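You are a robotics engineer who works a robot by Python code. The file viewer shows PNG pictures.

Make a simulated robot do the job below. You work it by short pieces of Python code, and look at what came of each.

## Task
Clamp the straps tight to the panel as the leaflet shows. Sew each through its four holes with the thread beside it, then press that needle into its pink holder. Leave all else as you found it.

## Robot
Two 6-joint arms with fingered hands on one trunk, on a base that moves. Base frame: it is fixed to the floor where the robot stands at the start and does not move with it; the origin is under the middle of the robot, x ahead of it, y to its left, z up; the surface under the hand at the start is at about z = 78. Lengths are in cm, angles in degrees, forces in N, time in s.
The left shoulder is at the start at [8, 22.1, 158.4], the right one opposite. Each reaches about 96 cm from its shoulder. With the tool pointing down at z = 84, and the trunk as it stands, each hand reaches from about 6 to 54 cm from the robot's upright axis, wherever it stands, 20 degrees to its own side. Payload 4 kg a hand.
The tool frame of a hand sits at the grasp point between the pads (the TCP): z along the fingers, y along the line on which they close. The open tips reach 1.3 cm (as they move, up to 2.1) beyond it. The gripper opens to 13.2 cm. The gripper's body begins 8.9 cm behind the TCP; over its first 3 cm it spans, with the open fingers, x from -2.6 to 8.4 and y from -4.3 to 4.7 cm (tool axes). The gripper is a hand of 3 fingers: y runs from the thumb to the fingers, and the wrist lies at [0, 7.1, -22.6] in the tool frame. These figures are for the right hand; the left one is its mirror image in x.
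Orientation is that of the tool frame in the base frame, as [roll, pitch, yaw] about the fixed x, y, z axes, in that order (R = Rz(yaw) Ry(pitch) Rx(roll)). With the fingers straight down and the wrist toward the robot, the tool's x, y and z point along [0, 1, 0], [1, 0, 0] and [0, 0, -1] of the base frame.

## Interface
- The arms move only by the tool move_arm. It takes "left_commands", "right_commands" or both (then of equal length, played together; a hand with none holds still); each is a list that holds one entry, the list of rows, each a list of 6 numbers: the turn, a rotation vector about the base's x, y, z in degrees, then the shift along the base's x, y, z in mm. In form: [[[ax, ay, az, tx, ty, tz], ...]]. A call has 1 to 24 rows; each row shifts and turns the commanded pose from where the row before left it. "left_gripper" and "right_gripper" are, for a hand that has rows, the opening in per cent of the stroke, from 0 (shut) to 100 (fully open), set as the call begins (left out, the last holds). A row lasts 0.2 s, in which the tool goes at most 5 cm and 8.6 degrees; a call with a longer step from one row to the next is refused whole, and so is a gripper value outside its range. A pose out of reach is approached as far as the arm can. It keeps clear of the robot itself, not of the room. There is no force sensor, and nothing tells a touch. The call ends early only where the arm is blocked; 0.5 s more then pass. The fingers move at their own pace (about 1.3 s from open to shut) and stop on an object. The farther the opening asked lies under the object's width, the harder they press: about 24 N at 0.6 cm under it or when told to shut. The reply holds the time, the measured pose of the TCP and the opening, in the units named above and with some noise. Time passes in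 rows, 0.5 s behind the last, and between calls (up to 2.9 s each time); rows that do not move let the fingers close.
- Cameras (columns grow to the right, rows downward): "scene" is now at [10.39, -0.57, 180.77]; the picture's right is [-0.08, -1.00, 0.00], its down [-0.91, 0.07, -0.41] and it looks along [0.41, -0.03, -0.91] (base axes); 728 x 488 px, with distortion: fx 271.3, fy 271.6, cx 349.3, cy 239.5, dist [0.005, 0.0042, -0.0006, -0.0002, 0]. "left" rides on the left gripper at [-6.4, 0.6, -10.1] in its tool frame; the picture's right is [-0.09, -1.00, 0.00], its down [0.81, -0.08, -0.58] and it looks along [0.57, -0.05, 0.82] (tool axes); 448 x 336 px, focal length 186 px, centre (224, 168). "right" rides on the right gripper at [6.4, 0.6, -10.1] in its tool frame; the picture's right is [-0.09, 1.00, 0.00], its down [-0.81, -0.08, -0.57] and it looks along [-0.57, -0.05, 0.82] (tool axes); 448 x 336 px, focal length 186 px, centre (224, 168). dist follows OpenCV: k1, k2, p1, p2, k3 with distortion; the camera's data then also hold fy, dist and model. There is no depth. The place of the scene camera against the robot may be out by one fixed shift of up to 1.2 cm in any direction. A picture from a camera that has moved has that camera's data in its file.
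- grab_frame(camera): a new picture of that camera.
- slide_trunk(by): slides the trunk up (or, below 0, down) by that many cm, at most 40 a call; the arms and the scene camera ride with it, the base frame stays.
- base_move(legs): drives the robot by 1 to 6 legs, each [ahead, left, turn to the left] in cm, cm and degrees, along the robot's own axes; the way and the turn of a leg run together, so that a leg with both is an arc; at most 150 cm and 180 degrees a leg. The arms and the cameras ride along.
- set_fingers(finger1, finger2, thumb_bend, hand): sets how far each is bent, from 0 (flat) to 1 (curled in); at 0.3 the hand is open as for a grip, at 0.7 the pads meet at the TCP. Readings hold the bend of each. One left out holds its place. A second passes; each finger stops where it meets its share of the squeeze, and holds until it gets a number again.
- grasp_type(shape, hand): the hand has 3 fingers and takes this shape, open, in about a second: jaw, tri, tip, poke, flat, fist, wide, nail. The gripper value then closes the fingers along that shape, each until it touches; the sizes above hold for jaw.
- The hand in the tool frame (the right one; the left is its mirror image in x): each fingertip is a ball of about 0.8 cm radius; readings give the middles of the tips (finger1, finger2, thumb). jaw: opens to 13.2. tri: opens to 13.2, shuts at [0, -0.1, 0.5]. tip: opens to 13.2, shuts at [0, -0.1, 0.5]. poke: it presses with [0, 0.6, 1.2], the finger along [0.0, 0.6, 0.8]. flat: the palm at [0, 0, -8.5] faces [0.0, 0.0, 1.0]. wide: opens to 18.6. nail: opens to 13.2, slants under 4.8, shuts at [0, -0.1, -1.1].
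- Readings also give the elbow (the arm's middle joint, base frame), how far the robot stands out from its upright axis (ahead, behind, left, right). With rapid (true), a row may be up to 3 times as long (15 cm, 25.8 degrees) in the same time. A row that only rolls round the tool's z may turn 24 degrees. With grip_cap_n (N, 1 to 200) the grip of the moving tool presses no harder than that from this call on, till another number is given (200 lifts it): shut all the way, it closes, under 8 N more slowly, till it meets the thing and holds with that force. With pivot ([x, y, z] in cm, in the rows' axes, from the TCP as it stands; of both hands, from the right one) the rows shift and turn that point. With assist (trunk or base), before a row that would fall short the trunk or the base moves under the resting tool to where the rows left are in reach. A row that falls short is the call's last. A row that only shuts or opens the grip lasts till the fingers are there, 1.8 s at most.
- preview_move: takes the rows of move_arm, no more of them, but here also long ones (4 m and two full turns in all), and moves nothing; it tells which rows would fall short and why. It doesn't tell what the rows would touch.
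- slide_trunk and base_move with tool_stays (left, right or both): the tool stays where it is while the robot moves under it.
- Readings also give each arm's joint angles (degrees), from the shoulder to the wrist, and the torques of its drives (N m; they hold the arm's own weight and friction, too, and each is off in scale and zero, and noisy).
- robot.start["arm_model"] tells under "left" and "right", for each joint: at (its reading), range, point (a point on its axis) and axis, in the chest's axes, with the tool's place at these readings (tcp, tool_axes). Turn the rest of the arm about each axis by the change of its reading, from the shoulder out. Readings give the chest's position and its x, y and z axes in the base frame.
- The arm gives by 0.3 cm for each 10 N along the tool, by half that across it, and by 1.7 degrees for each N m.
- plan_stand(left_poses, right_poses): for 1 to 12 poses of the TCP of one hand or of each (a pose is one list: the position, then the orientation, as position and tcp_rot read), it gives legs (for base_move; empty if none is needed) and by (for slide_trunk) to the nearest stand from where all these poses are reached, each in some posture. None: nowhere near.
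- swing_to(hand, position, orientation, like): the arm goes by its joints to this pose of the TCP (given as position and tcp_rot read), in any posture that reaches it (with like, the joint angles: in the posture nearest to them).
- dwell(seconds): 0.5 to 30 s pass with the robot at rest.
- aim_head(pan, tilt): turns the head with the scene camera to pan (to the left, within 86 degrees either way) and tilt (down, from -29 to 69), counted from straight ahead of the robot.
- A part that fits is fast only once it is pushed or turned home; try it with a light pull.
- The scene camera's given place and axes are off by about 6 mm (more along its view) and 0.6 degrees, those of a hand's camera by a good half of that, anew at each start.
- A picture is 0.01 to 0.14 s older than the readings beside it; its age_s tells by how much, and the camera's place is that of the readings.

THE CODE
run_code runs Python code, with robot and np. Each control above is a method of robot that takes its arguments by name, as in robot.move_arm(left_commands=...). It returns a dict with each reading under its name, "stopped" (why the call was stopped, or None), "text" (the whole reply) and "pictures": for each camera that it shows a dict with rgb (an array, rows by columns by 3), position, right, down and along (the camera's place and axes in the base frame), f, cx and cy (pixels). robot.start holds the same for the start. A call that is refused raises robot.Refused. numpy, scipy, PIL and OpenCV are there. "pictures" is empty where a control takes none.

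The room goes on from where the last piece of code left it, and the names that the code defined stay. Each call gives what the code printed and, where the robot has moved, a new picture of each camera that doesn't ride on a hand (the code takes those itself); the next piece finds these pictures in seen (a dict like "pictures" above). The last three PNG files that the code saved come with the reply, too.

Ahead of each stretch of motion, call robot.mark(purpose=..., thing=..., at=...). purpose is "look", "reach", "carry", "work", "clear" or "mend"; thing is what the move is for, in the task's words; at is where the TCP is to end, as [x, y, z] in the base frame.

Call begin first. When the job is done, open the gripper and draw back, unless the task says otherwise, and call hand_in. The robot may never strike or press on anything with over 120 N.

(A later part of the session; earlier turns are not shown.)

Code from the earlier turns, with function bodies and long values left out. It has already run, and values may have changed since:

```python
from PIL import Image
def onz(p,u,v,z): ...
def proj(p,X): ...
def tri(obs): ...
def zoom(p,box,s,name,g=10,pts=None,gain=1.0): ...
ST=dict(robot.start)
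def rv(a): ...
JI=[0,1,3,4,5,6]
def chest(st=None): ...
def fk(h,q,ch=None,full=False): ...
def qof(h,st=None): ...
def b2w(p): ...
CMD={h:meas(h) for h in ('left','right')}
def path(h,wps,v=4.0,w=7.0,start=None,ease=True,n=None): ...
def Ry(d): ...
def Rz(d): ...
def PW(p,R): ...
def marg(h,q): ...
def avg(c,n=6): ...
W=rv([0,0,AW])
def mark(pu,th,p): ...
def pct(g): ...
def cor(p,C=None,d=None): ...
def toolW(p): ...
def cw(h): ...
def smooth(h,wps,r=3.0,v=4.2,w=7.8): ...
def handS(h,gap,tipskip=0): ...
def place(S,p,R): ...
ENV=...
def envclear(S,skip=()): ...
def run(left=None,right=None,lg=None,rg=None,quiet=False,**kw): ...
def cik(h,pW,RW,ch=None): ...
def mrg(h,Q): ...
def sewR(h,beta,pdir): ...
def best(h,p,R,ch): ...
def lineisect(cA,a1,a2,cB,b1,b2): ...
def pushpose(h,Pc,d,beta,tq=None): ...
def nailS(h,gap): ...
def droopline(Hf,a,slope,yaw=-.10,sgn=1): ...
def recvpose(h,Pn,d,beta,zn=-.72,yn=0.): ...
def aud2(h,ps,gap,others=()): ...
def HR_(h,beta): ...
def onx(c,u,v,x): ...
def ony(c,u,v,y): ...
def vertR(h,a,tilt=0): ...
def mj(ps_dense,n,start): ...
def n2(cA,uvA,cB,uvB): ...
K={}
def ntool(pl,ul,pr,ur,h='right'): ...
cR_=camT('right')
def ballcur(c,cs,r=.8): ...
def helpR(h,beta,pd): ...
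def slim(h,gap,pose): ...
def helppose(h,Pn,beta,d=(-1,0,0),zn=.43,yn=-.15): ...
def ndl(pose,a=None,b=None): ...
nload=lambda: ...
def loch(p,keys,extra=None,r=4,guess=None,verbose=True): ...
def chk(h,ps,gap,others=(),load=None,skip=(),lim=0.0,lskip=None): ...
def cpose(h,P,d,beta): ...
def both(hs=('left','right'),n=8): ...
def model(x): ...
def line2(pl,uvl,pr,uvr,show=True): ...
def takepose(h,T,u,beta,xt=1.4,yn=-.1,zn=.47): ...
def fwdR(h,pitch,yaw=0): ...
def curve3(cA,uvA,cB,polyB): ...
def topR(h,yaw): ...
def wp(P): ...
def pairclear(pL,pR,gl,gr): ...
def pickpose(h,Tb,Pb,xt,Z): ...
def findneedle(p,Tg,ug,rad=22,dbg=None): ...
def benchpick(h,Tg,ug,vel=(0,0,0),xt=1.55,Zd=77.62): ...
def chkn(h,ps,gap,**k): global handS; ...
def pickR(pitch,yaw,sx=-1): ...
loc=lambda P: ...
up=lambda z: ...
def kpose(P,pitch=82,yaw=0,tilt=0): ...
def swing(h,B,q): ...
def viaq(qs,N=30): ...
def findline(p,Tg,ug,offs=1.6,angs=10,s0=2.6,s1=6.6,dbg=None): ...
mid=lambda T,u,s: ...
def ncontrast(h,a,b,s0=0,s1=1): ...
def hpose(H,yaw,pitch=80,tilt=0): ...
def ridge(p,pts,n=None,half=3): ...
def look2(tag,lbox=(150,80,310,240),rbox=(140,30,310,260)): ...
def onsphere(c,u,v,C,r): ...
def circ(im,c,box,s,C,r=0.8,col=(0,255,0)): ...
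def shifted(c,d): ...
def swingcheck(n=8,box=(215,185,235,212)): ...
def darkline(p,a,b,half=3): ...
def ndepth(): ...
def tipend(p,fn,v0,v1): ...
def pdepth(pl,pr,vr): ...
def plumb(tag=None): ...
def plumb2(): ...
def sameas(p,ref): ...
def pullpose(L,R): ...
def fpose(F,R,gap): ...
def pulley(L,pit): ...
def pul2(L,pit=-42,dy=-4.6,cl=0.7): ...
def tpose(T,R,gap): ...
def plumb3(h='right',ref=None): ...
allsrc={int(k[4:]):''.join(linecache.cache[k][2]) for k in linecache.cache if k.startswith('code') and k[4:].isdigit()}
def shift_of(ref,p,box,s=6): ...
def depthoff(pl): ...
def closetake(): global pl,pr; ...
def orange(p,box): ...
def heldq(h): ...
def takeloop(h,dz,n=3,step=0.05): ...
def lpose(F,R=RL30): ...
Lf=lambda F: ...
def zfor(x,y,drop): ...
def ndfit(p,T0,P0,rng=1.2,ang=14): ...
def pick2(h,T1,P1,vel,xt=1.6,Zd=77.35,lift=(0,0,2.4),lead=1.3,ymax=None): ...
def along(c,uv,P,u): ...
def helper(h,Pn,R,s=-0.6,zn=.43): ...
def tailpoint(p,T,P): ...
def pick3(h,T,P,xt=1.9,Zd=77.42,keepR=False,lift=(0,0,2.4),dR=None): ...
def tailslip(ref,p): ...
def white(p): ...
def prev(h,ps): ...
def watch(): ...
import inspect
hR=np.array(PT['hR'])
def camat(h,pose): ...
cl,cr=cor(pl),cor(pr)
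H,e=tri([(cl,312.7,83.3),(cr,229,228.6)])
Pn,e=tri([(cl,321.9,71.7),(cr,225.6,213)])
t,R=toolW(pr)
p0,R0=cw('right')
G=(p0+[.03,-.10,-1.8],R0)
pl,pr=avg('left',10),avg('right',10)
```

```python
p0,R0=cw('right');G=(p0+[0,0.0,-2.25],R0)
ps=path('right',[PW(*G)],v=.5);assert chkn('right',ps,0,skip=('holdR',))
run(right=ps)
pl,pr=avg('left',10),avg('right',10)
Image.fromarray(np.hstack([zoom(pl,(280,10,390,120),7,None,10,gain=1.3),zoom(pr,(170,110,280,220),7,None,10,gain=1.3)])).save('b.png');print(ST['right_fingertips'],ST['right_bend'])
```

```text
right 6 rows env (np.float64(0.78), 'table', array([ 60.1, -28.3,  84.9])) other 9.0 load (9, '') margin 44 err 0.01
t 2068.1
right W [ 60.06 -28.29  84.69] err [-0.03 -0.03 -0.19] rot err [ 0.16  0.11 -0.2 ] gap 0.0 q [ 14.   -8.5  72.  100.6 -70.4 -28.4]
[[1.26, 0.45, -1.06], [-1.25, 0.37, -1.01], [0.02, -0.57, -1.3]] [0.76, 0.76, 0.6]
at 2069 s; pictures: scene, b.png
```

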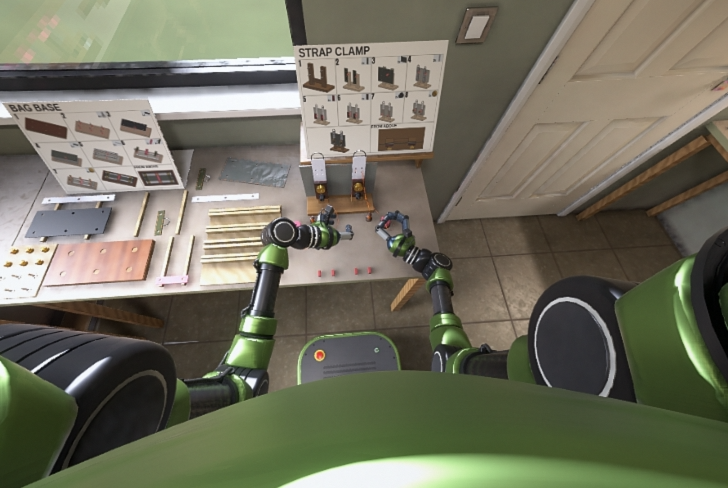

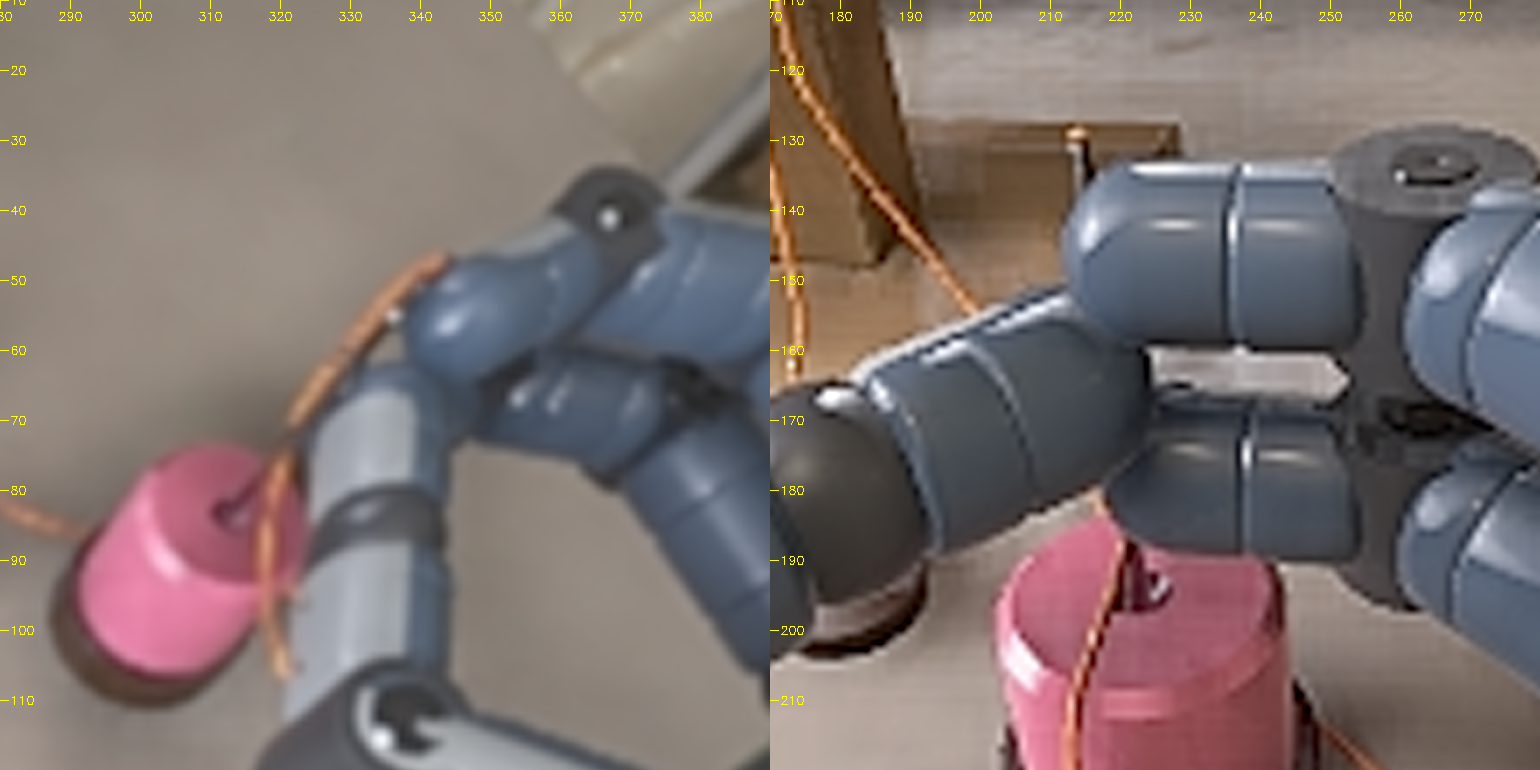

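```python
p0,R0=cw('right');ax=R0[:,1];dR=rv(np.radians(1.5)*ax)
if (dR@R0)[2,2]>R0[2,2]: dR=dR.T
piv=np.array([59.65,-28.25,81.3]);G=(piv+dR@(p0-piv)+[0,0,-.7],dR@R0)
ps=path('right',[PW(*G)],v=.25);assert chkn('right',ps,0,skip=('holdR',))
tq0=np.array(ST['right_joint torques'] if 'right_joint torques' in ST else 0);print([k for k in ST if 'torq' in k])
run(right=ps)
pl,pr=avg('left',10),avg('right',10)
Image.fromarray(np.hstack([zoom(pl,(280,10,390,120),7,None,10,gain=1.3),zoom(pr,(170,110,280,220),7,None,10,gain=1.3)])).save('b.png');print(ST['right_fingertips'],ST['right_bend'])
```

```text
right 4 rows env (np.float64(0.66), 'table', array([ 60.2, -28.2,  84.2])) other 9.0 load (9, '') margin 45 err 0.00
['left_joint torques', 'right_joint torques']
t 2072.4
right W [ 60.19 -28.33  84.12] err [ 0.02 -0.1  -0.05] rot err [ 0.01 -0.35 -0.32] gap 0.0 q [ 13.9  -8.2  71.5  99.7 -69.8 -27.7]
[[1.26, 0.45, -1.06], [-1.25, 0.37, -1.01], [0.02, -0.57, -1.3]] [0.76, 0.76, 0.6]
at 2073 s; pictures: scene, b.png
```

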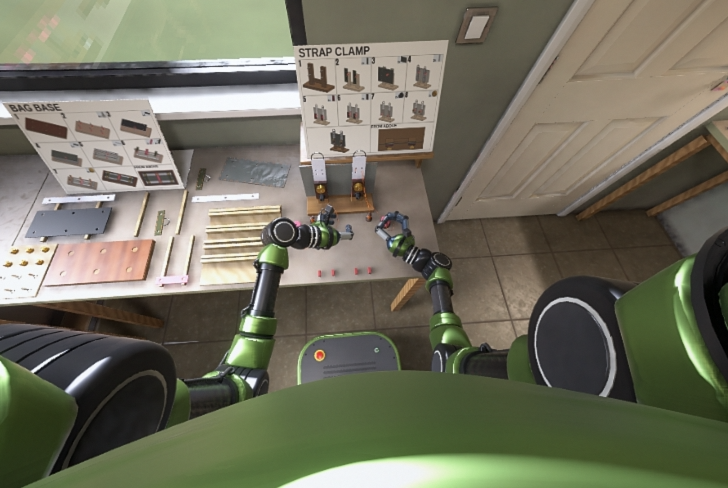

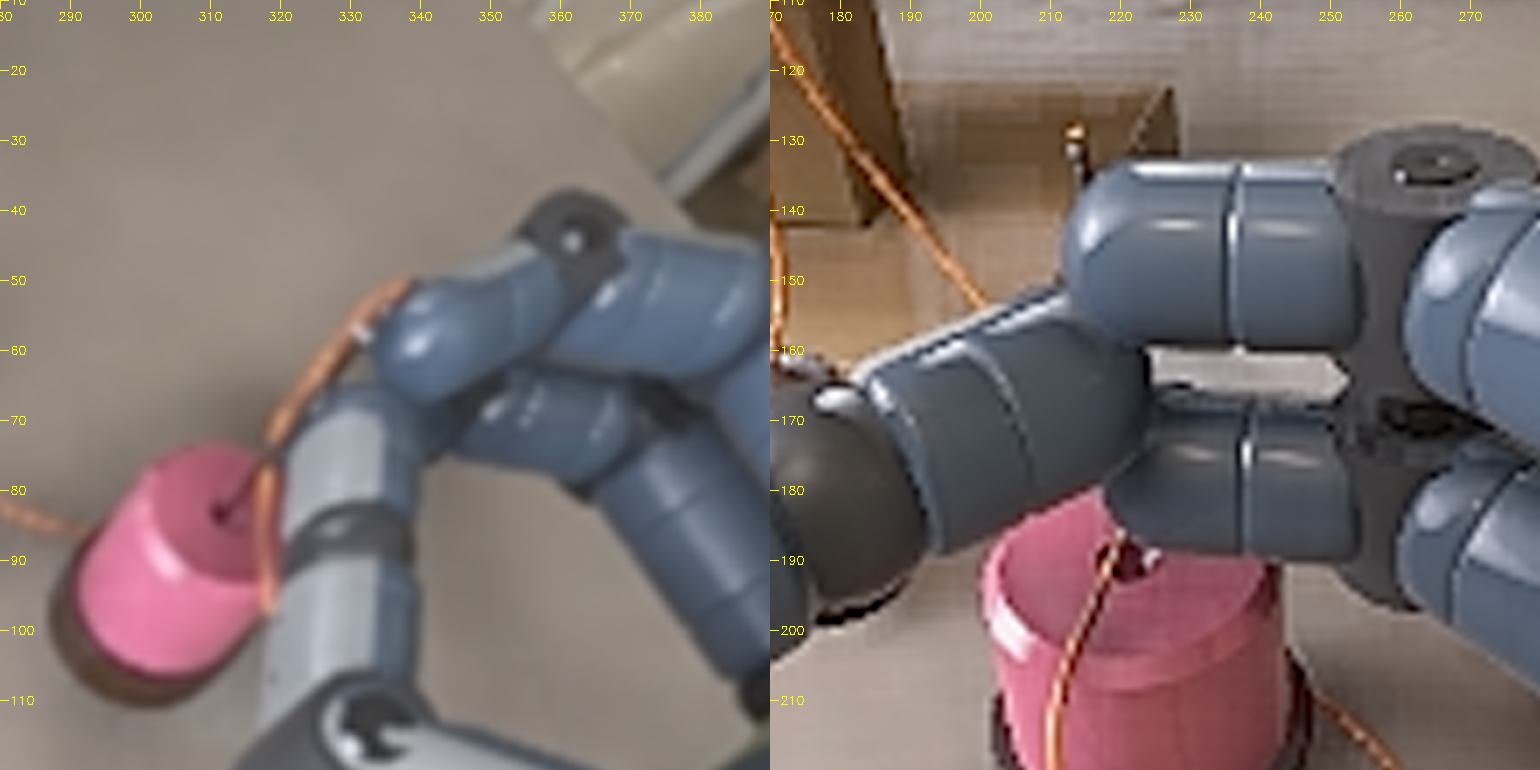

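```python
p0,R0=cw('right');G=(p0+[-.1,0.04,-.55],R0)
ps=path('right',[PW(*G)],v=.2);assert chkn('right',ps,0,skip=('holdR',))
tq0=np.array(ST['right_joint torques'])
run(right=ps);print(np.array(ST['right_joint torques'])-tq0)
pl,pr=avg('left',10),avg('right',10)
Image.fromarray(np.hstack([zoom(pl,(280,10,390,120),7,None,10,gain=1.3),zoom(pr,(170,110,280,220),7,None,10,gain=1.3)])).save('b.png');print(ST['right_fingertips'],ST['right_bend'])
```

```text
right 4 rows env (np.float64(0.11), 'table', array([ 60.1, -28.2,  83.6])) other 9.0 load (9, '') margin 45 err 0.00
t 2076.9
right W [ 60.14 -28.21  83.64] err [ 0.07 -0.02  0.02] rot err [-0.01 -0.38 -0.43] gap 0.0 q [ 13.8  -7.7  70.1 100.1 -69.8 -28.8]
[-0.13 -0.82 -0.03 -2.07 -0.35 -0.31 -0.03]
[[1.23, 0.39, -1.05], [-1.25, 0.37, -1.01], [0.02, -0.57, -1.3]] [0.76, 0.76, 0.6]
at 2077 s; pictures: scene, b.png
```

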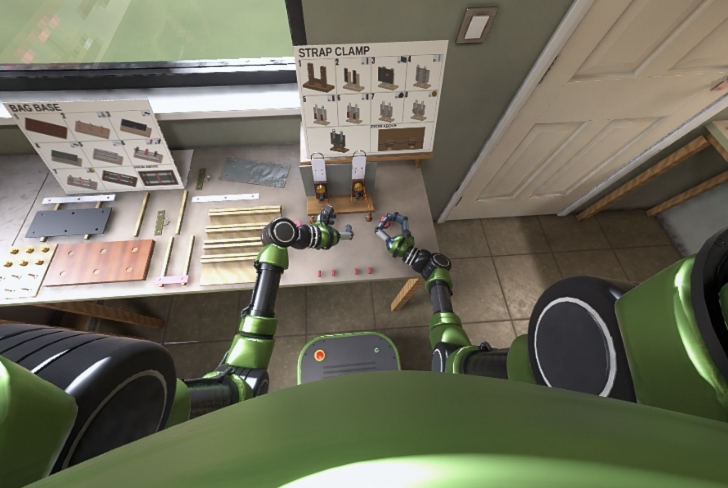

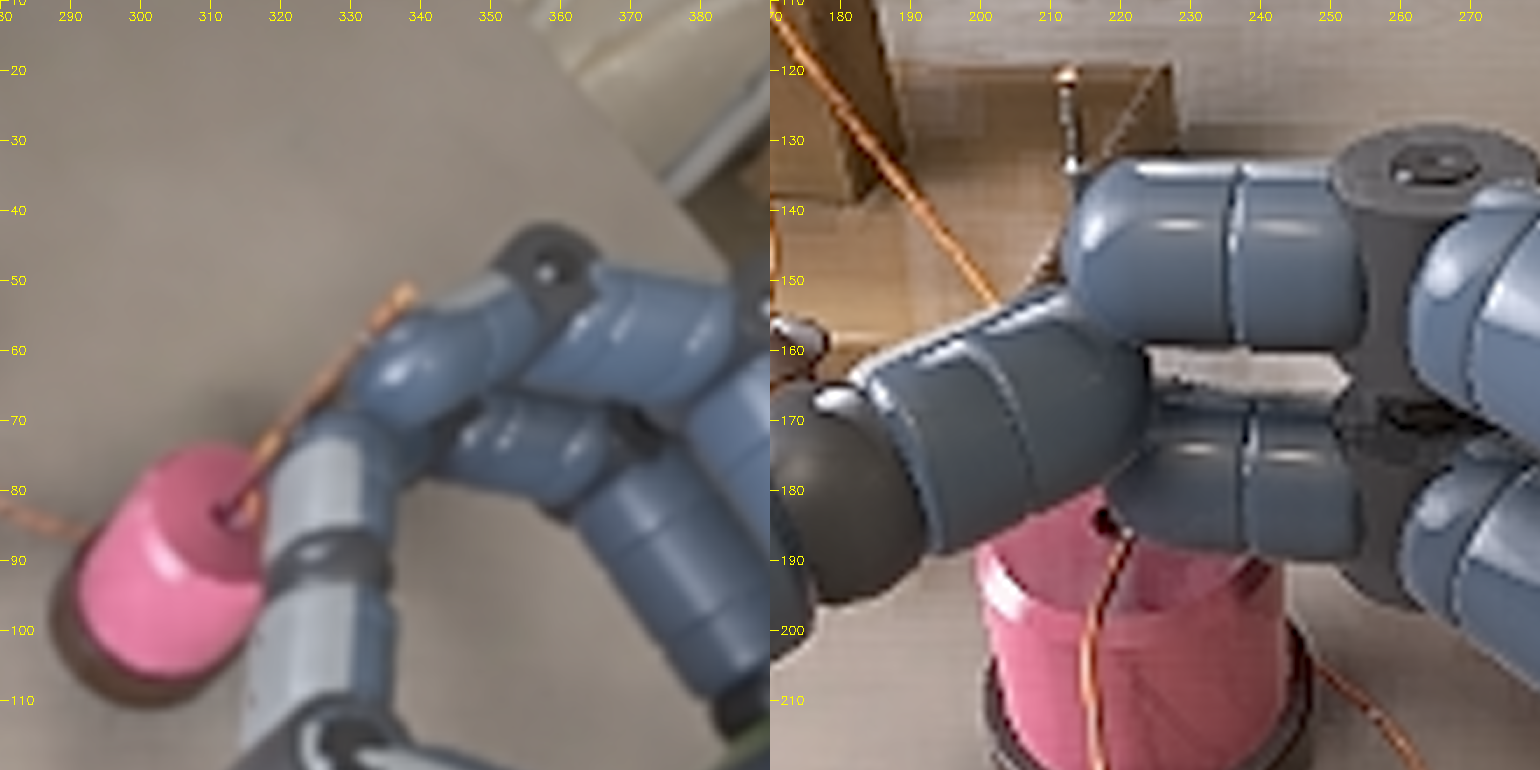

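```python
cl,cr=cor(pl),cor(pr)
Tl,e=tri([(cl,338.2,51),(cr,212.4,120.7)]);print(Tl,e);t,R=toolW(pr);print(R.T@(Tl-t));K['tailR0']=Tl
p0,R0=cw('right')
off=np.array([-2.75,2.15,-1.25])   # where the tail shall be in the tool frame
G=(Tl-R0@off+(p0-t),R0)
mark('work','press right needle home with a finger',G[0])
ps=[CMD['right']]*2+smooth('right',[((p0[0],p0[1],G[0][2]),R0),G],r=.4,v=1.6)
run(right=ps,rg=pct(1.6));print(ST['right_fingertips'])
pl,pr=avg('left',10),avg('right',10)
Image.fromarray(np.hstack([zoom(pl,(280,10,390,120),7,None,10,gain=1.3),zoom(pr,(180,140,290,250),7,None,10,gain=1.3)])).save('b.png')
```

```text
[ 59.67 -28.08  86.22] [[-0.2, 0.5], [0.3, -0.7]]
[ 2.56 -0.22 -0.45]
t 2080.7
right W [ 60.35 -25.75  88.92] err [ 0.   -0.1   0.01] rot err [-0.11 -0.03 -0.39] gap 1.6 q [  8.6 -12.5  84.5  98.2 -63.5 -19. ]
[[1.17, 1.58, -1.13], [-1.15, 1.6, -1.04], [0.04, -1.76, -1.23]]
at 2081 s; pictures: scene, b.png
```

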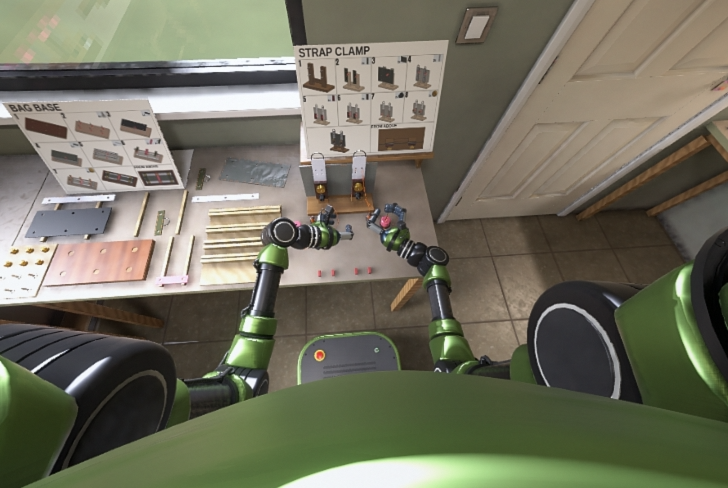

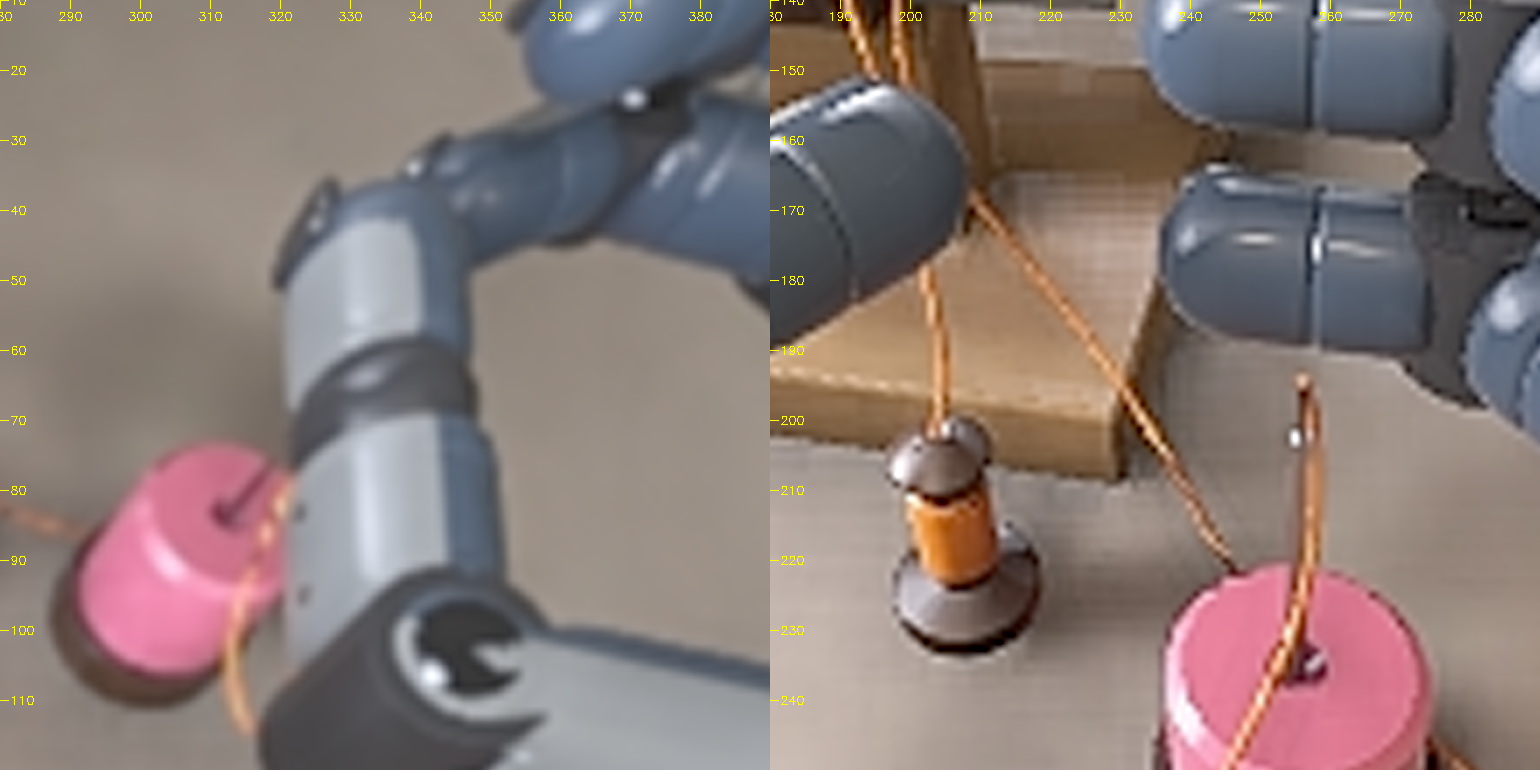

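```python
cl,cr=cor(pl),cor(pr);t,R=toolW(pr)
H2,e=tri([(cl,312.7,83.3),(cr,256,235)]);print(H2,e)
T2=onz(cr,256,194.3,86.22);print(T2,R.T@(T2-t))
T2=onx(cr,256,194.3,H2[0]);print(T2,R.T@(T2-t))
print(onz(cR_,257.5,177.3,-1.1),onx(cR_,257.5,177.3,-1.15),onx(cR_,245,176,-1.15))
```

```text
[ 59.68 -28.23  81.36] [[0.0, 0.2], [0.1, -0.2]]
[ 59.65 -28.17  86.22] [-2.73  2.16 -1.21]
[ 59.68 -28.17  86.19] [-2.76  2.16 -1.18]
[-1.32  2.26 -1.1 ] [-1.15  2.23 -1.31] [-1.15  1.45 -1.09]
at 2081 s; pictures: none, as the robot has not moved
```

```python
def tqs(h,n=6):
    return np.mean([np.array(robot.grab_frame(camera='scene').get(h+'_joint torques',ST[h+'_joint torques']))[JI] for i in range(n)],0)
def Jz(h,d=(0,0,1)):
    p,R,P,A=fk(h,qof(h),full=True);return np.array([np.cross(a,(p-q)/100)@(W@np.array(d,float)) for a,q in zip(A,P)])
print(Jz('right'),'right_joint torques' in robot.grab_frame(camera='scene'))
def pressdown(h,first,step,nmax,Fmax):
    p0,R0=cw(h);run(**{h:path(h,[PW(p0-[0,0,first],R0)],v=.3)},quiet=True);t0=tqs(h);J=Jz(h);z0=b2w(ST[h+'_position'])[2] if h+'_position' in ST else None
    for i in range(1,nmax+1):
        run(**{h:[PW(p0-[0,0,first+i*step],R0)]},quiet=True);d=tqs(h)-t0;F=-(J@d)/(J@J)
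        p=avg(h,3);print(i,'F %.1f'%F,d.round(2),'Z cmd %.2f meas %.2f'%(cw(h)[0][2],toolW(p)[0][2]))
        if abs(F)>Fmax: break
pressdown('right',.55,.2,4,13)
pl,pr=avg('left',10),avg('right',10)
Image.fromarray(np.hstack([zoom(pl,(280,10,390,120),7,None,10,gain=1.3),zoom(pr,(180,140,290,250),7,None,10,gain=1.3)])).save('b.png')
```

```text
[ 0.    0.45  0.5   0.14 -0.07 -0.09] False
1 F 0.5 [-0.44 -0.48  0.06 -0.2   0.1   0.11] Z cmd 88.15 meas 88.10
2 F 1.9 [-0.03  0.21 -1.9  -0.23  0.28  0.19] Z cmd 87.95 meas 87.80
3 F 4.4 [-0.06 -0.08 -3.85 -0.77  0.42  0.65] Z cmd 87.75 meas 87.79
4 F 8.1 [-0.57 -1.8  -5.63 -1.26  0.57  0.96] Z cmd 87.55 meas 87.75
at 2089 s; pictures: scene, b.png
```

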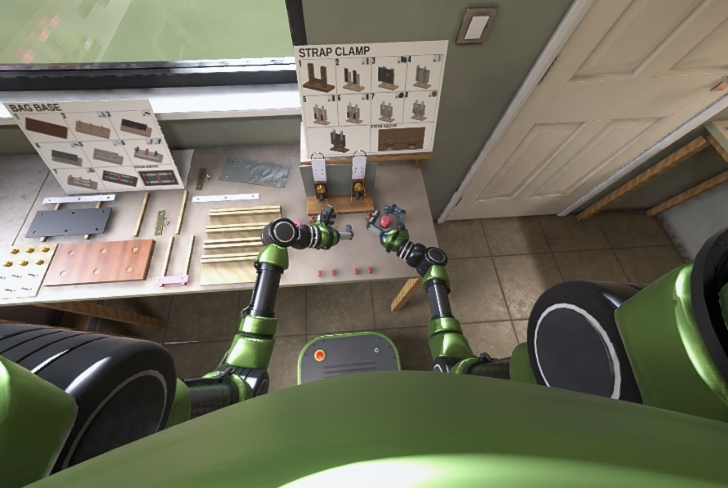

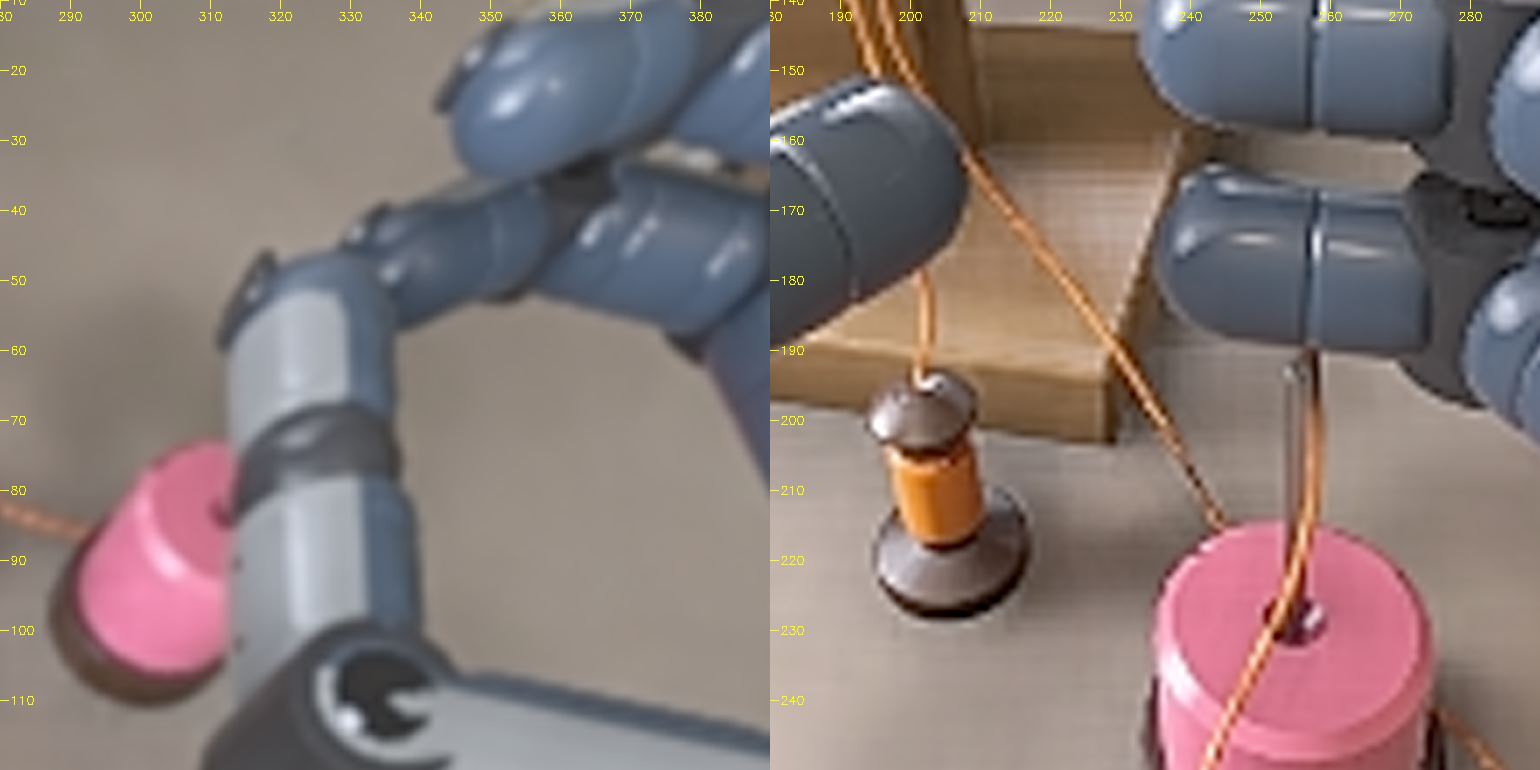

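```python
cr2=cor(pr);print('dot before',onx(cr,255,202.5,59.6),'now',onx(cr2,255.3,193.2,59.6),'hole',onx(cr,256,235,59.68),onx(cr2,255,228.8,59.68))
p0,R0=cw('right');t0=np.array(ST['right_joint torques'])[JI]
for i in (1,2):
    run(right=[PW(p0-[0,0,.17*i],R0)],quiet=True);print((np.array(ST['right_joint torques'])[JI]-t0).round(2),toolW(avg('right',4))[0].round(2))
pr=avg('right',10);Image.fromarray(zoom(pr,(180,140,290,250),7,None,10,gain=1.3)).save('b.png')
```

```text
dot before [ 59.6  -28.12  85.44] now [ 59.6  -28.07  85.24] hole [ 59.68 -28.22  81.34] [ 59.68 -28.1   81.09]
[ 0.6  -0.95 -1.87 -0.2   0.21  0.36] [ 60.3  -25.75  87.73]
[ 0.79 -1.66 -4.01 -0.66  0.39  0.87] [ 60.5  -25.67  87.75]
at 2093 s; pictures: scene, b.png
```

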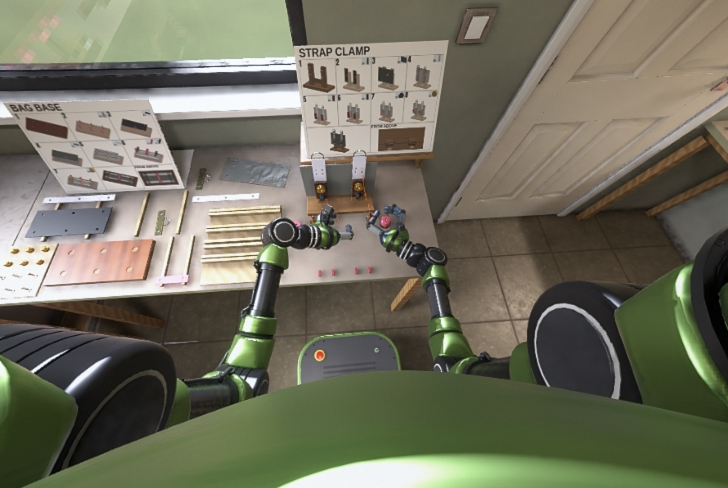

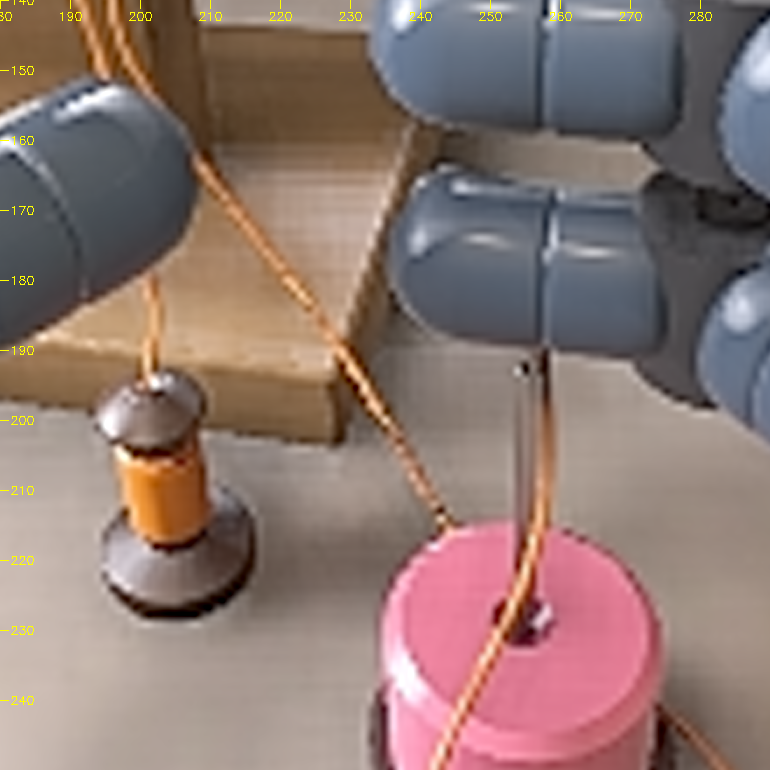

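```python
p0,R0=cw('right');G=(np.array([55.5,-22,92.]),Rz(12)@Ry(6)@R0)
ps=smooth('right',[(p0+[0,0,2.6],R0),G],r=1,v=3)
assert chkn('right',ps,1.6) and min(pairclear([CMD['left']],ps,4,1.6))>1.5,pairclear([CMD['left']],ps,4,1.6)
mark('clear','right needle in its holder',G[0])
run(right=ps)
pl,pr=avg('left',10),avg('right',10)
Image.fromarray(np.hstack([zoom(pl,(0,0,448,336),2,None,20),zoom(pr,(0,0,448,336),2,None,20)])).save('b.png')
```

```text
right 4 rows env (np.float64(4.44), 'table', array([ 60.3, -25.6,  87.9])) other 9.0 load (9, '') margin 40 err 0.00
t 2094.6
right W [ 55.44 -22.1   91.9 ] err [-0.06 -0.1  -0.1 ] rot err [-0.04  0.   -0.41] gap 1.59 q [  9.7 -17.6  97.9  87.9 -75.1  -3.3]
at 2095 s; pictures: scene, b.png
```

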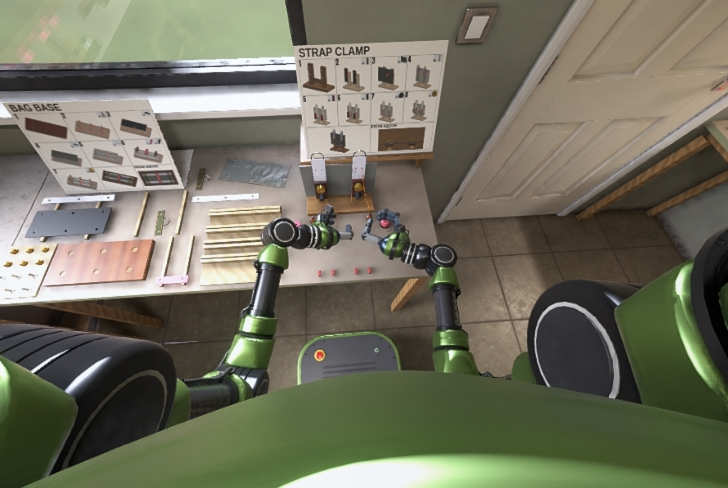

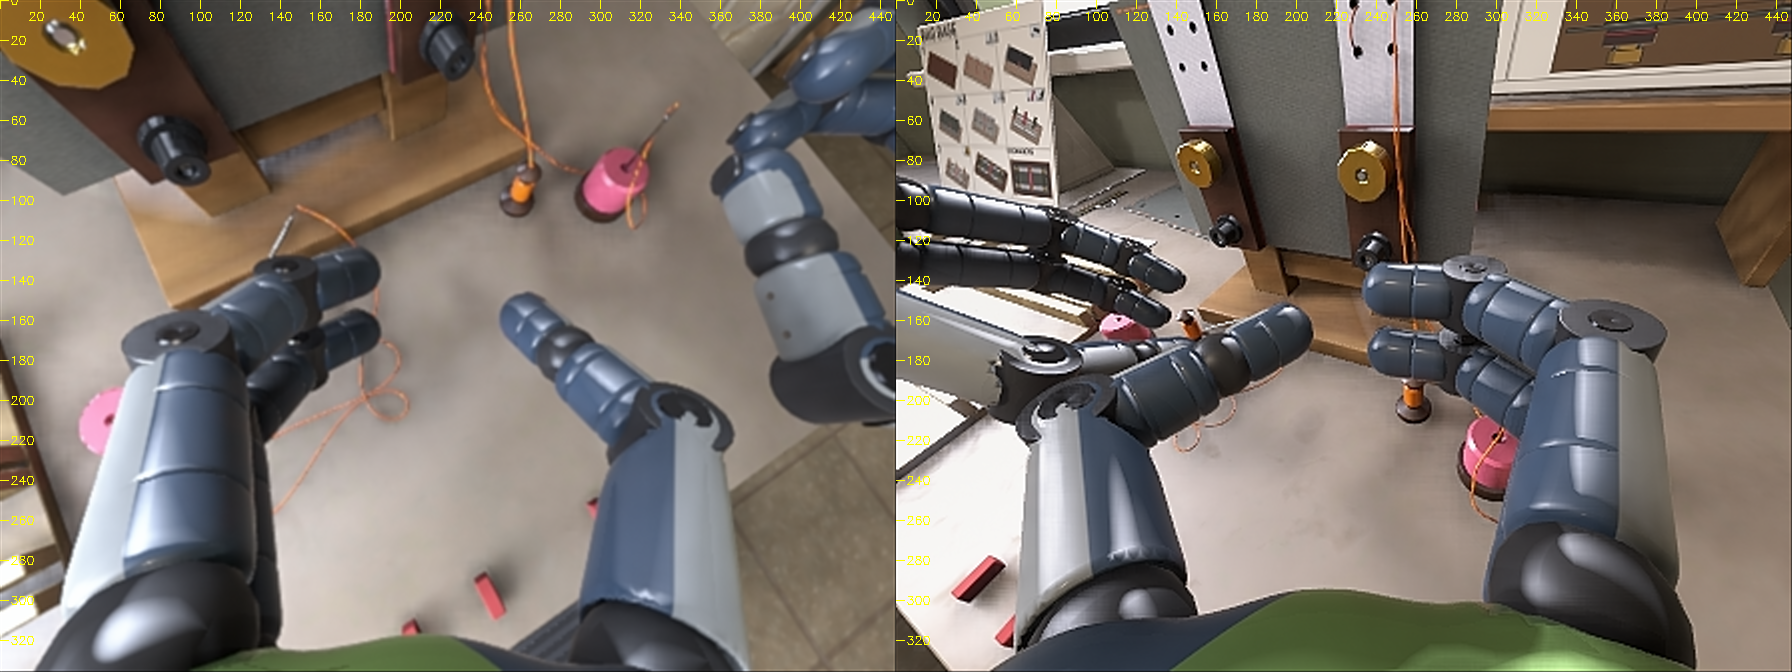

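```python
import linecache,re
out=[]
for n in range(380,712):
    s=''.join(linecache.getlines('code%d'%n)) or allsrc.get(n,'') if isinstance(allsrc,dict) else ''
    for m in re.finditer(r"mark\('(\w+)',\s*['\"](.*?)['\"],",s): out.append('%d %s:%s'%(n,m.group(1)[:2],m.group(2)))
print(len(out));print('\n'.join(out))
```

```text
101
383 me:right needle
385 me:right needle
389 me:right needle
393 me:right thread
399 me:right needle
400 me:right needle
401 re:right needle
410 ca:right needle
417 wo:right needle through hole a
421 re:right needle point behind hole a
423 re:right needle point behind hole a
424 wo:pull right needle through hole a
429 re:right thread loop, to keep it off the nut
431 wo:hold right thread loop clear of the nut
433 wo:hold right thread loop clear of the nut
434 wo:pull right needle through hole a
435 wo:lift right thread loop off the cap
437 me:right thread loop caught under the cap
439 me:right thread loop caught under the cap
444 me:right thread loop caught under the cap
448 me:right thread loop caught under the cap
453 lo:right thread loop caught under the cap
455 me:right thread loop caught under the cap
461 me:left needle, as a pick for the caught loop
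463 re:left needle, as a pick for the caught loop
469 me:right thread loop caught under the cap
476 me:left needle, slipped in the grip
482 re:left needle, as a pick for the caught loop
483 me:left needle, to regrip at its tail
484 re:left needle, as a pick for the caught loop
486 me:right thread loop caught under the cap
488 me:left needle, slipped in the grip
490 me:left needle, off its thread loop
491 me:left needle, to regrip at its tail
492 re:left needle, as a pick for the caught loop
494 me:right thread loop caught under the cap
496 me:right thread loop caught under the cap
497 me:lift right thread loop off the cap
503 me:right thread (loop caught on the cap)
505 me:right thread behind hole a
510 me:right thread: feed slack through hole a
512 me:right thread: a-strand of the front loop
521 me:right thread: a-strand of the front loop
522 me:right thread: a-strand of the front loop
525 me:right needle: lever it off the panel by its thread
527 me:right thread behind hole a
534 wo:right thread: draw it through hole a
537 wo:right thread: pull the stitch tight
538 re:right needle (tail)
554 me:right needle: draw it clear of the left fingertips
578 ca:right needle to the back of hole b
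579 ca:right needle to the back of hole b
581 wo:right needle through hole b
586 re:right needle (point)
586 wo:right needle through hole b
587 wo:right needle through hole b
591 me:right needle: lead it back into hole b
605 me:right thread: reach the rear strand at hole d
607 me:right thread: pinch the rear strand at hole d
608 me:right thread: draw the needle back through hole d
609 me:right thread: pinch the rear strand at hole d
613 me:right thread: hook the rear loop
614 me:right thread: pinch the rear strand at hole d
616 me:right thread: pinch the rear strand at hole d
618 me:right thread: draw the needle back through hole d
620 me:right thread: pinch the rear strand at hole d
621 me:right thread: reach the loop behind the post
624 me:right thread: hook the rear loop
625 me:right thread: lift the rear loop off the post
627 me:right thread: hook the rear loop
628 me:right thread: draw the needle back through hole d
633 me:right needle: nudge it out from behind the nut
634 me:right thread: draw the needle back through hole d
637 wo:right thread: pull the stitch tight
638 me:right needle: lift it out behind the panel
640 me:right needle: lift it out behind the panel
641 re:right needle (tail)
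642 re:right needle (tail)
646 me:right needle (tail): grip again
650 me:right needle (tail): grip again
658 me:right needle (tail): grip again
662 me:right needle: lay it on the bench to pick it up with the nails
663 me:right needle: lay it on the bench to pick it up with the nails
673 cl:right thread
675 re:right needle
678 ca:right needle to the back of hole b
681 wo:right needle through hole b
686 me:right needle: bring its point into hole b
687 me:right needle: set it on the bench to grip it afresh
691 re:right needle
692 me:right needle: pick it up again
693 ca:right needle to the back of hole b
694 wo:right needle through hole b
698 re:right needle (point)
698 wo:right needle through hole b
699 wo:right thread: draw it through hole b
701 ca:right needle: lay it down for the right hand
702 ca:right needle: lay it down for the right hand
704 re:right needle
707 wo:right thread: pull the last stitch tight
710 wo:right thread: pull the last stitch tight
at 2095 s; pictures: none, as the robot has not moved
```

```python
pl=avg('left',10);cl=cor(pl);cr=cor(pr)
Image.fromarray(zoom(pl,(110,85,230,265),5.5,None,10,gain=1.2)).save('a.png')
for uv,z_ in [((149.5,103.5),79.9),((135,127),79.9),((160,109),79.9),((170,116),79.7),((177,122),79),((189,145),78.1),((188,155),78.1),((181,185),78.1),((198,178),78.1),((183,199),78.1),((204,203),78.1),((140,218),78.1),((138,254),78.1)]:
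    print(uv,onz(cl,*uv,z_).round(1))
for h,P in (('left',(61,-11.5,77.5)),('left',(53,-15,77.5)),('left',(50,-2,77.5)),('right',(61,-11.5,77.5)),('right',(50,-2,79.5))):
    o=[]
    for y in range(-180,180,15):
        s=cik(h,np.array(P,float),topR(h,y),chest());o.append('%d:%d'%(y,max(marg(h,q) for q in s)) if s is not None else '%d:x'%y)
    print(h,P,' '.join(o))
```

```text
(149.5, 103.5) [67.1 -9.7 79.9]
(135, 127) [65.1 -6.9 79.9]
(160, 109) [ 65.9 -10.4  79.9]
(170, 116) [ 64.6 -11.1  79.7]
(177, 122) [ 63.9 -11.5  79. ]
(189, 145) [ 60.9 -11.5  78.1]
(188, 155) [ 59.7 -10.8  78.1]
(181, 185) [56.8 -8.4 78.1]
(198, 178) [ 56.6 -10.5  78.1]
(183, 199) [55.2 -7.8 78.1]
(204, 203) [53.6 -9.8 78.1]
(140, 218) [55.7 -2.7 78.1]
(138, 254) [52.3 -0.9 78.1]
left (61, -11.5, 77.5) -180:17 -165:13 -150:12 -135:x -120:x -105:x -90:x -75:12 -60:14 -45:18 -30:24 -15:31 0:40 15:48 30:43 45:24 60:2 75:5 90:26 105:45 120:47 135:39 150:30 165:23
left (53, -15, 77.5) -180:7 -165:2 -150:-1 -135:-3 -120:-4 -105:-3 -90:0 -75:3 -60:8 -45:15 -30:23 -15:31 0:41 15:50 30:33 45:13 60:-6 75:16 90:35 105:48 120:39 135:30 150:22 165:14
left (50, -2, 77.5) -180:8 -165:1 -150:-4 -135:-8 -120:-11 -105:-12 -90:-11 -75:-7 -60:-2 -45:3 -30:11 -15:19 0:29 15:38 30:48 45:32 60:12 75:-4 90:18 105:37 120:45 135:36 150:26 165:17
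right (61, -11.5, 77.5) -180:17 -165:22 -150:29 -135:37 -120:46 -105:48 -90:30 -75:8 -60:-1 -45:21 -30:40 -15:50 0:41 15:33 30:25 45:19 60:15 75:13 90:x 105:x 120:x 135:x 150:15 165:14
right (50, -2, 79.5) -180:2 -165:8 -150:15 -135:23 -120:31 -105:40 -90:45 -75:28 -60:8 -45:-2 -30:18 -15:37 0:45 15:36 30:27 45:19 60:11 75:5 90:0 105:-3 120:-5 135:-5 150:-4 165:-1
at 2098 s; pictures: a.png
```

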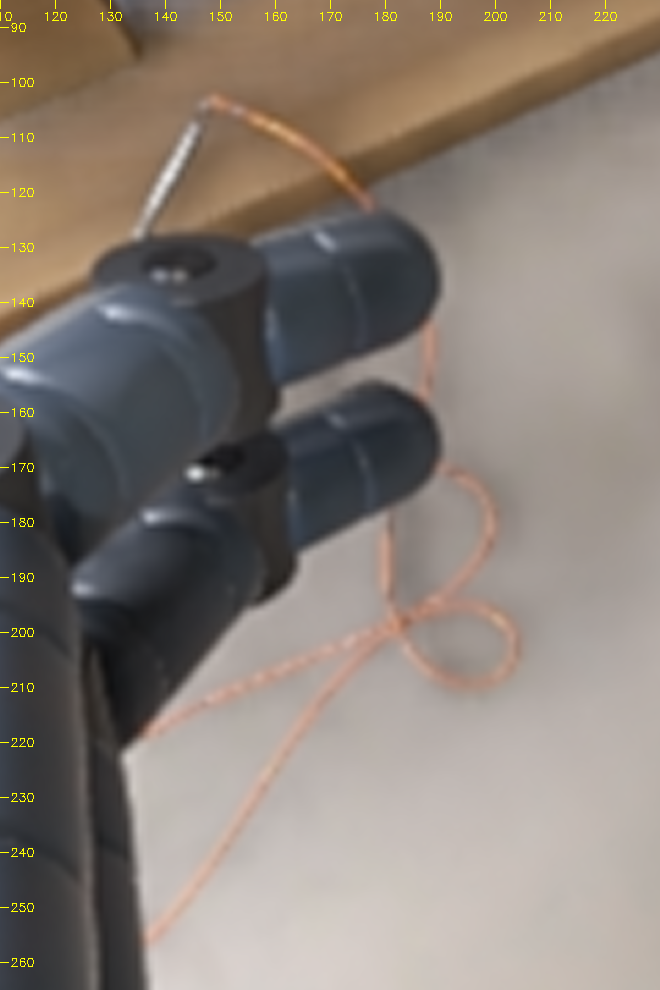

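```python
for k in ('ring1L','ring2L','ring1R','ring2R','strapL','panelJ','postL','pinLu','pinLl','capL','nutL','stackL','shelf','rack','rails','holdL','bobL'): print(k,ENV[k])
Yh,Zh=-5.66,97.4
for be in (-10,-22,-35):
  for ya in (-12,0):
    R=Rz(ya)@sewR('right',be,[1,0,0]);G=helper('right',(70.14,Yh,Zh),R,s=.6)
    print(be,ya,G[0].round(2),best('right',*G,chest()),envclear(place(handS('right',1.6),*G),skip=('stripL',)))
```

```text
ring1L ((67.85, -8.549999999999999, 105), (68.2, -5.1499999999999995, 106.6))
ring2L ((67.85, -7.8999999999999995, 105), (68.2, -5.8, 107.35))
ring1R ((67.85, -20.25, 105), (68.2, -16.85, 106.6))
ring2R ((67.85, -19.6, 105), (68.2, -17.5, 107.35))
strapL ((67.85, -8.899999999999999, 85.8), (68.2, -4.8, 105.8))
panelJ ((68.15, -24.3, 85.4), (68.47, -1.1, 101.1))
postL ((68.75, -8.7, 79), (70.8, -4.7, 94.4))
pinLu ((65.4, -7, 92.2), (69, -6.4, 92.8))
pinLl ((65.4, -7, 87.2), (69, -6.4, 87.8))
capL ((65, -7.5, 86.6), (66.7, -5.9, 88.3))
nutL ((65.3, np.float64(-8.08), np.float64(91.05999999999999)), (66.8, np.float64(-5.279999999999999), np.float64(93.86)))
stackL ((66.85, -8.7, 85.6), (68.2, -4.7, 94.4))
shelf ((76.3, -47, 91.0), (90, 0, 92.7))
rack ((41, 8.6, 78), (69, 34, 78.6))
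rails ((48.3, 8.6, 78), (69, 34, 80.45))
holdL ((58, 1.2, 78), (61.5, 4.7, 81.4))
bobL ((60.8, -3.6, 78), (63.2, -1.2, 81.8))
-10 -12 [70.71 -5.86 97.82] [-28, 52, 44, -25, -115, -56] m0 | [-28, 52, 44, 155, 115, 124] m0 (np.float64(-0.3147419601293162), 'ring2L')
-10 0 [70.74 -5.73 97.82] [-28, 51, 47, -28, -111, -68] m4 | [-28, 51, 47, 152, 111, 112] m4 (np.float64(0.056248791642386387), 'ring2L')
-22 -12 [70.69 -5.94 97.8 ] [-24, 45, 59, -16, -114, -58] m1 | [-24, 45, 59, 164, 114, 122] m0 (np.float64(-0.35414322880787186), 'ring2L')
-22 0 [70.74 -5.82 97.8 ] [-24, 46, 57, -18, -110, -70] m5 | [-24, 46, 57, 162, 110, 110] m1 (np.float64(0.0945121522851653), 'ring2L')
-35 -12 [70.68 -6.03 97.75] [-20, 38, 68, -5, -109, -58] m5 (np.float64(-0.4741460366897119), 'strapR')
-35 0 [70.74 -5.91 97.75] [-20, 41, 63, -5, -106, -71] m8 (np.float64(0.11999999999999311), 'panelJ')
at 2098 s; pictures: none, as the robot has not moved
```

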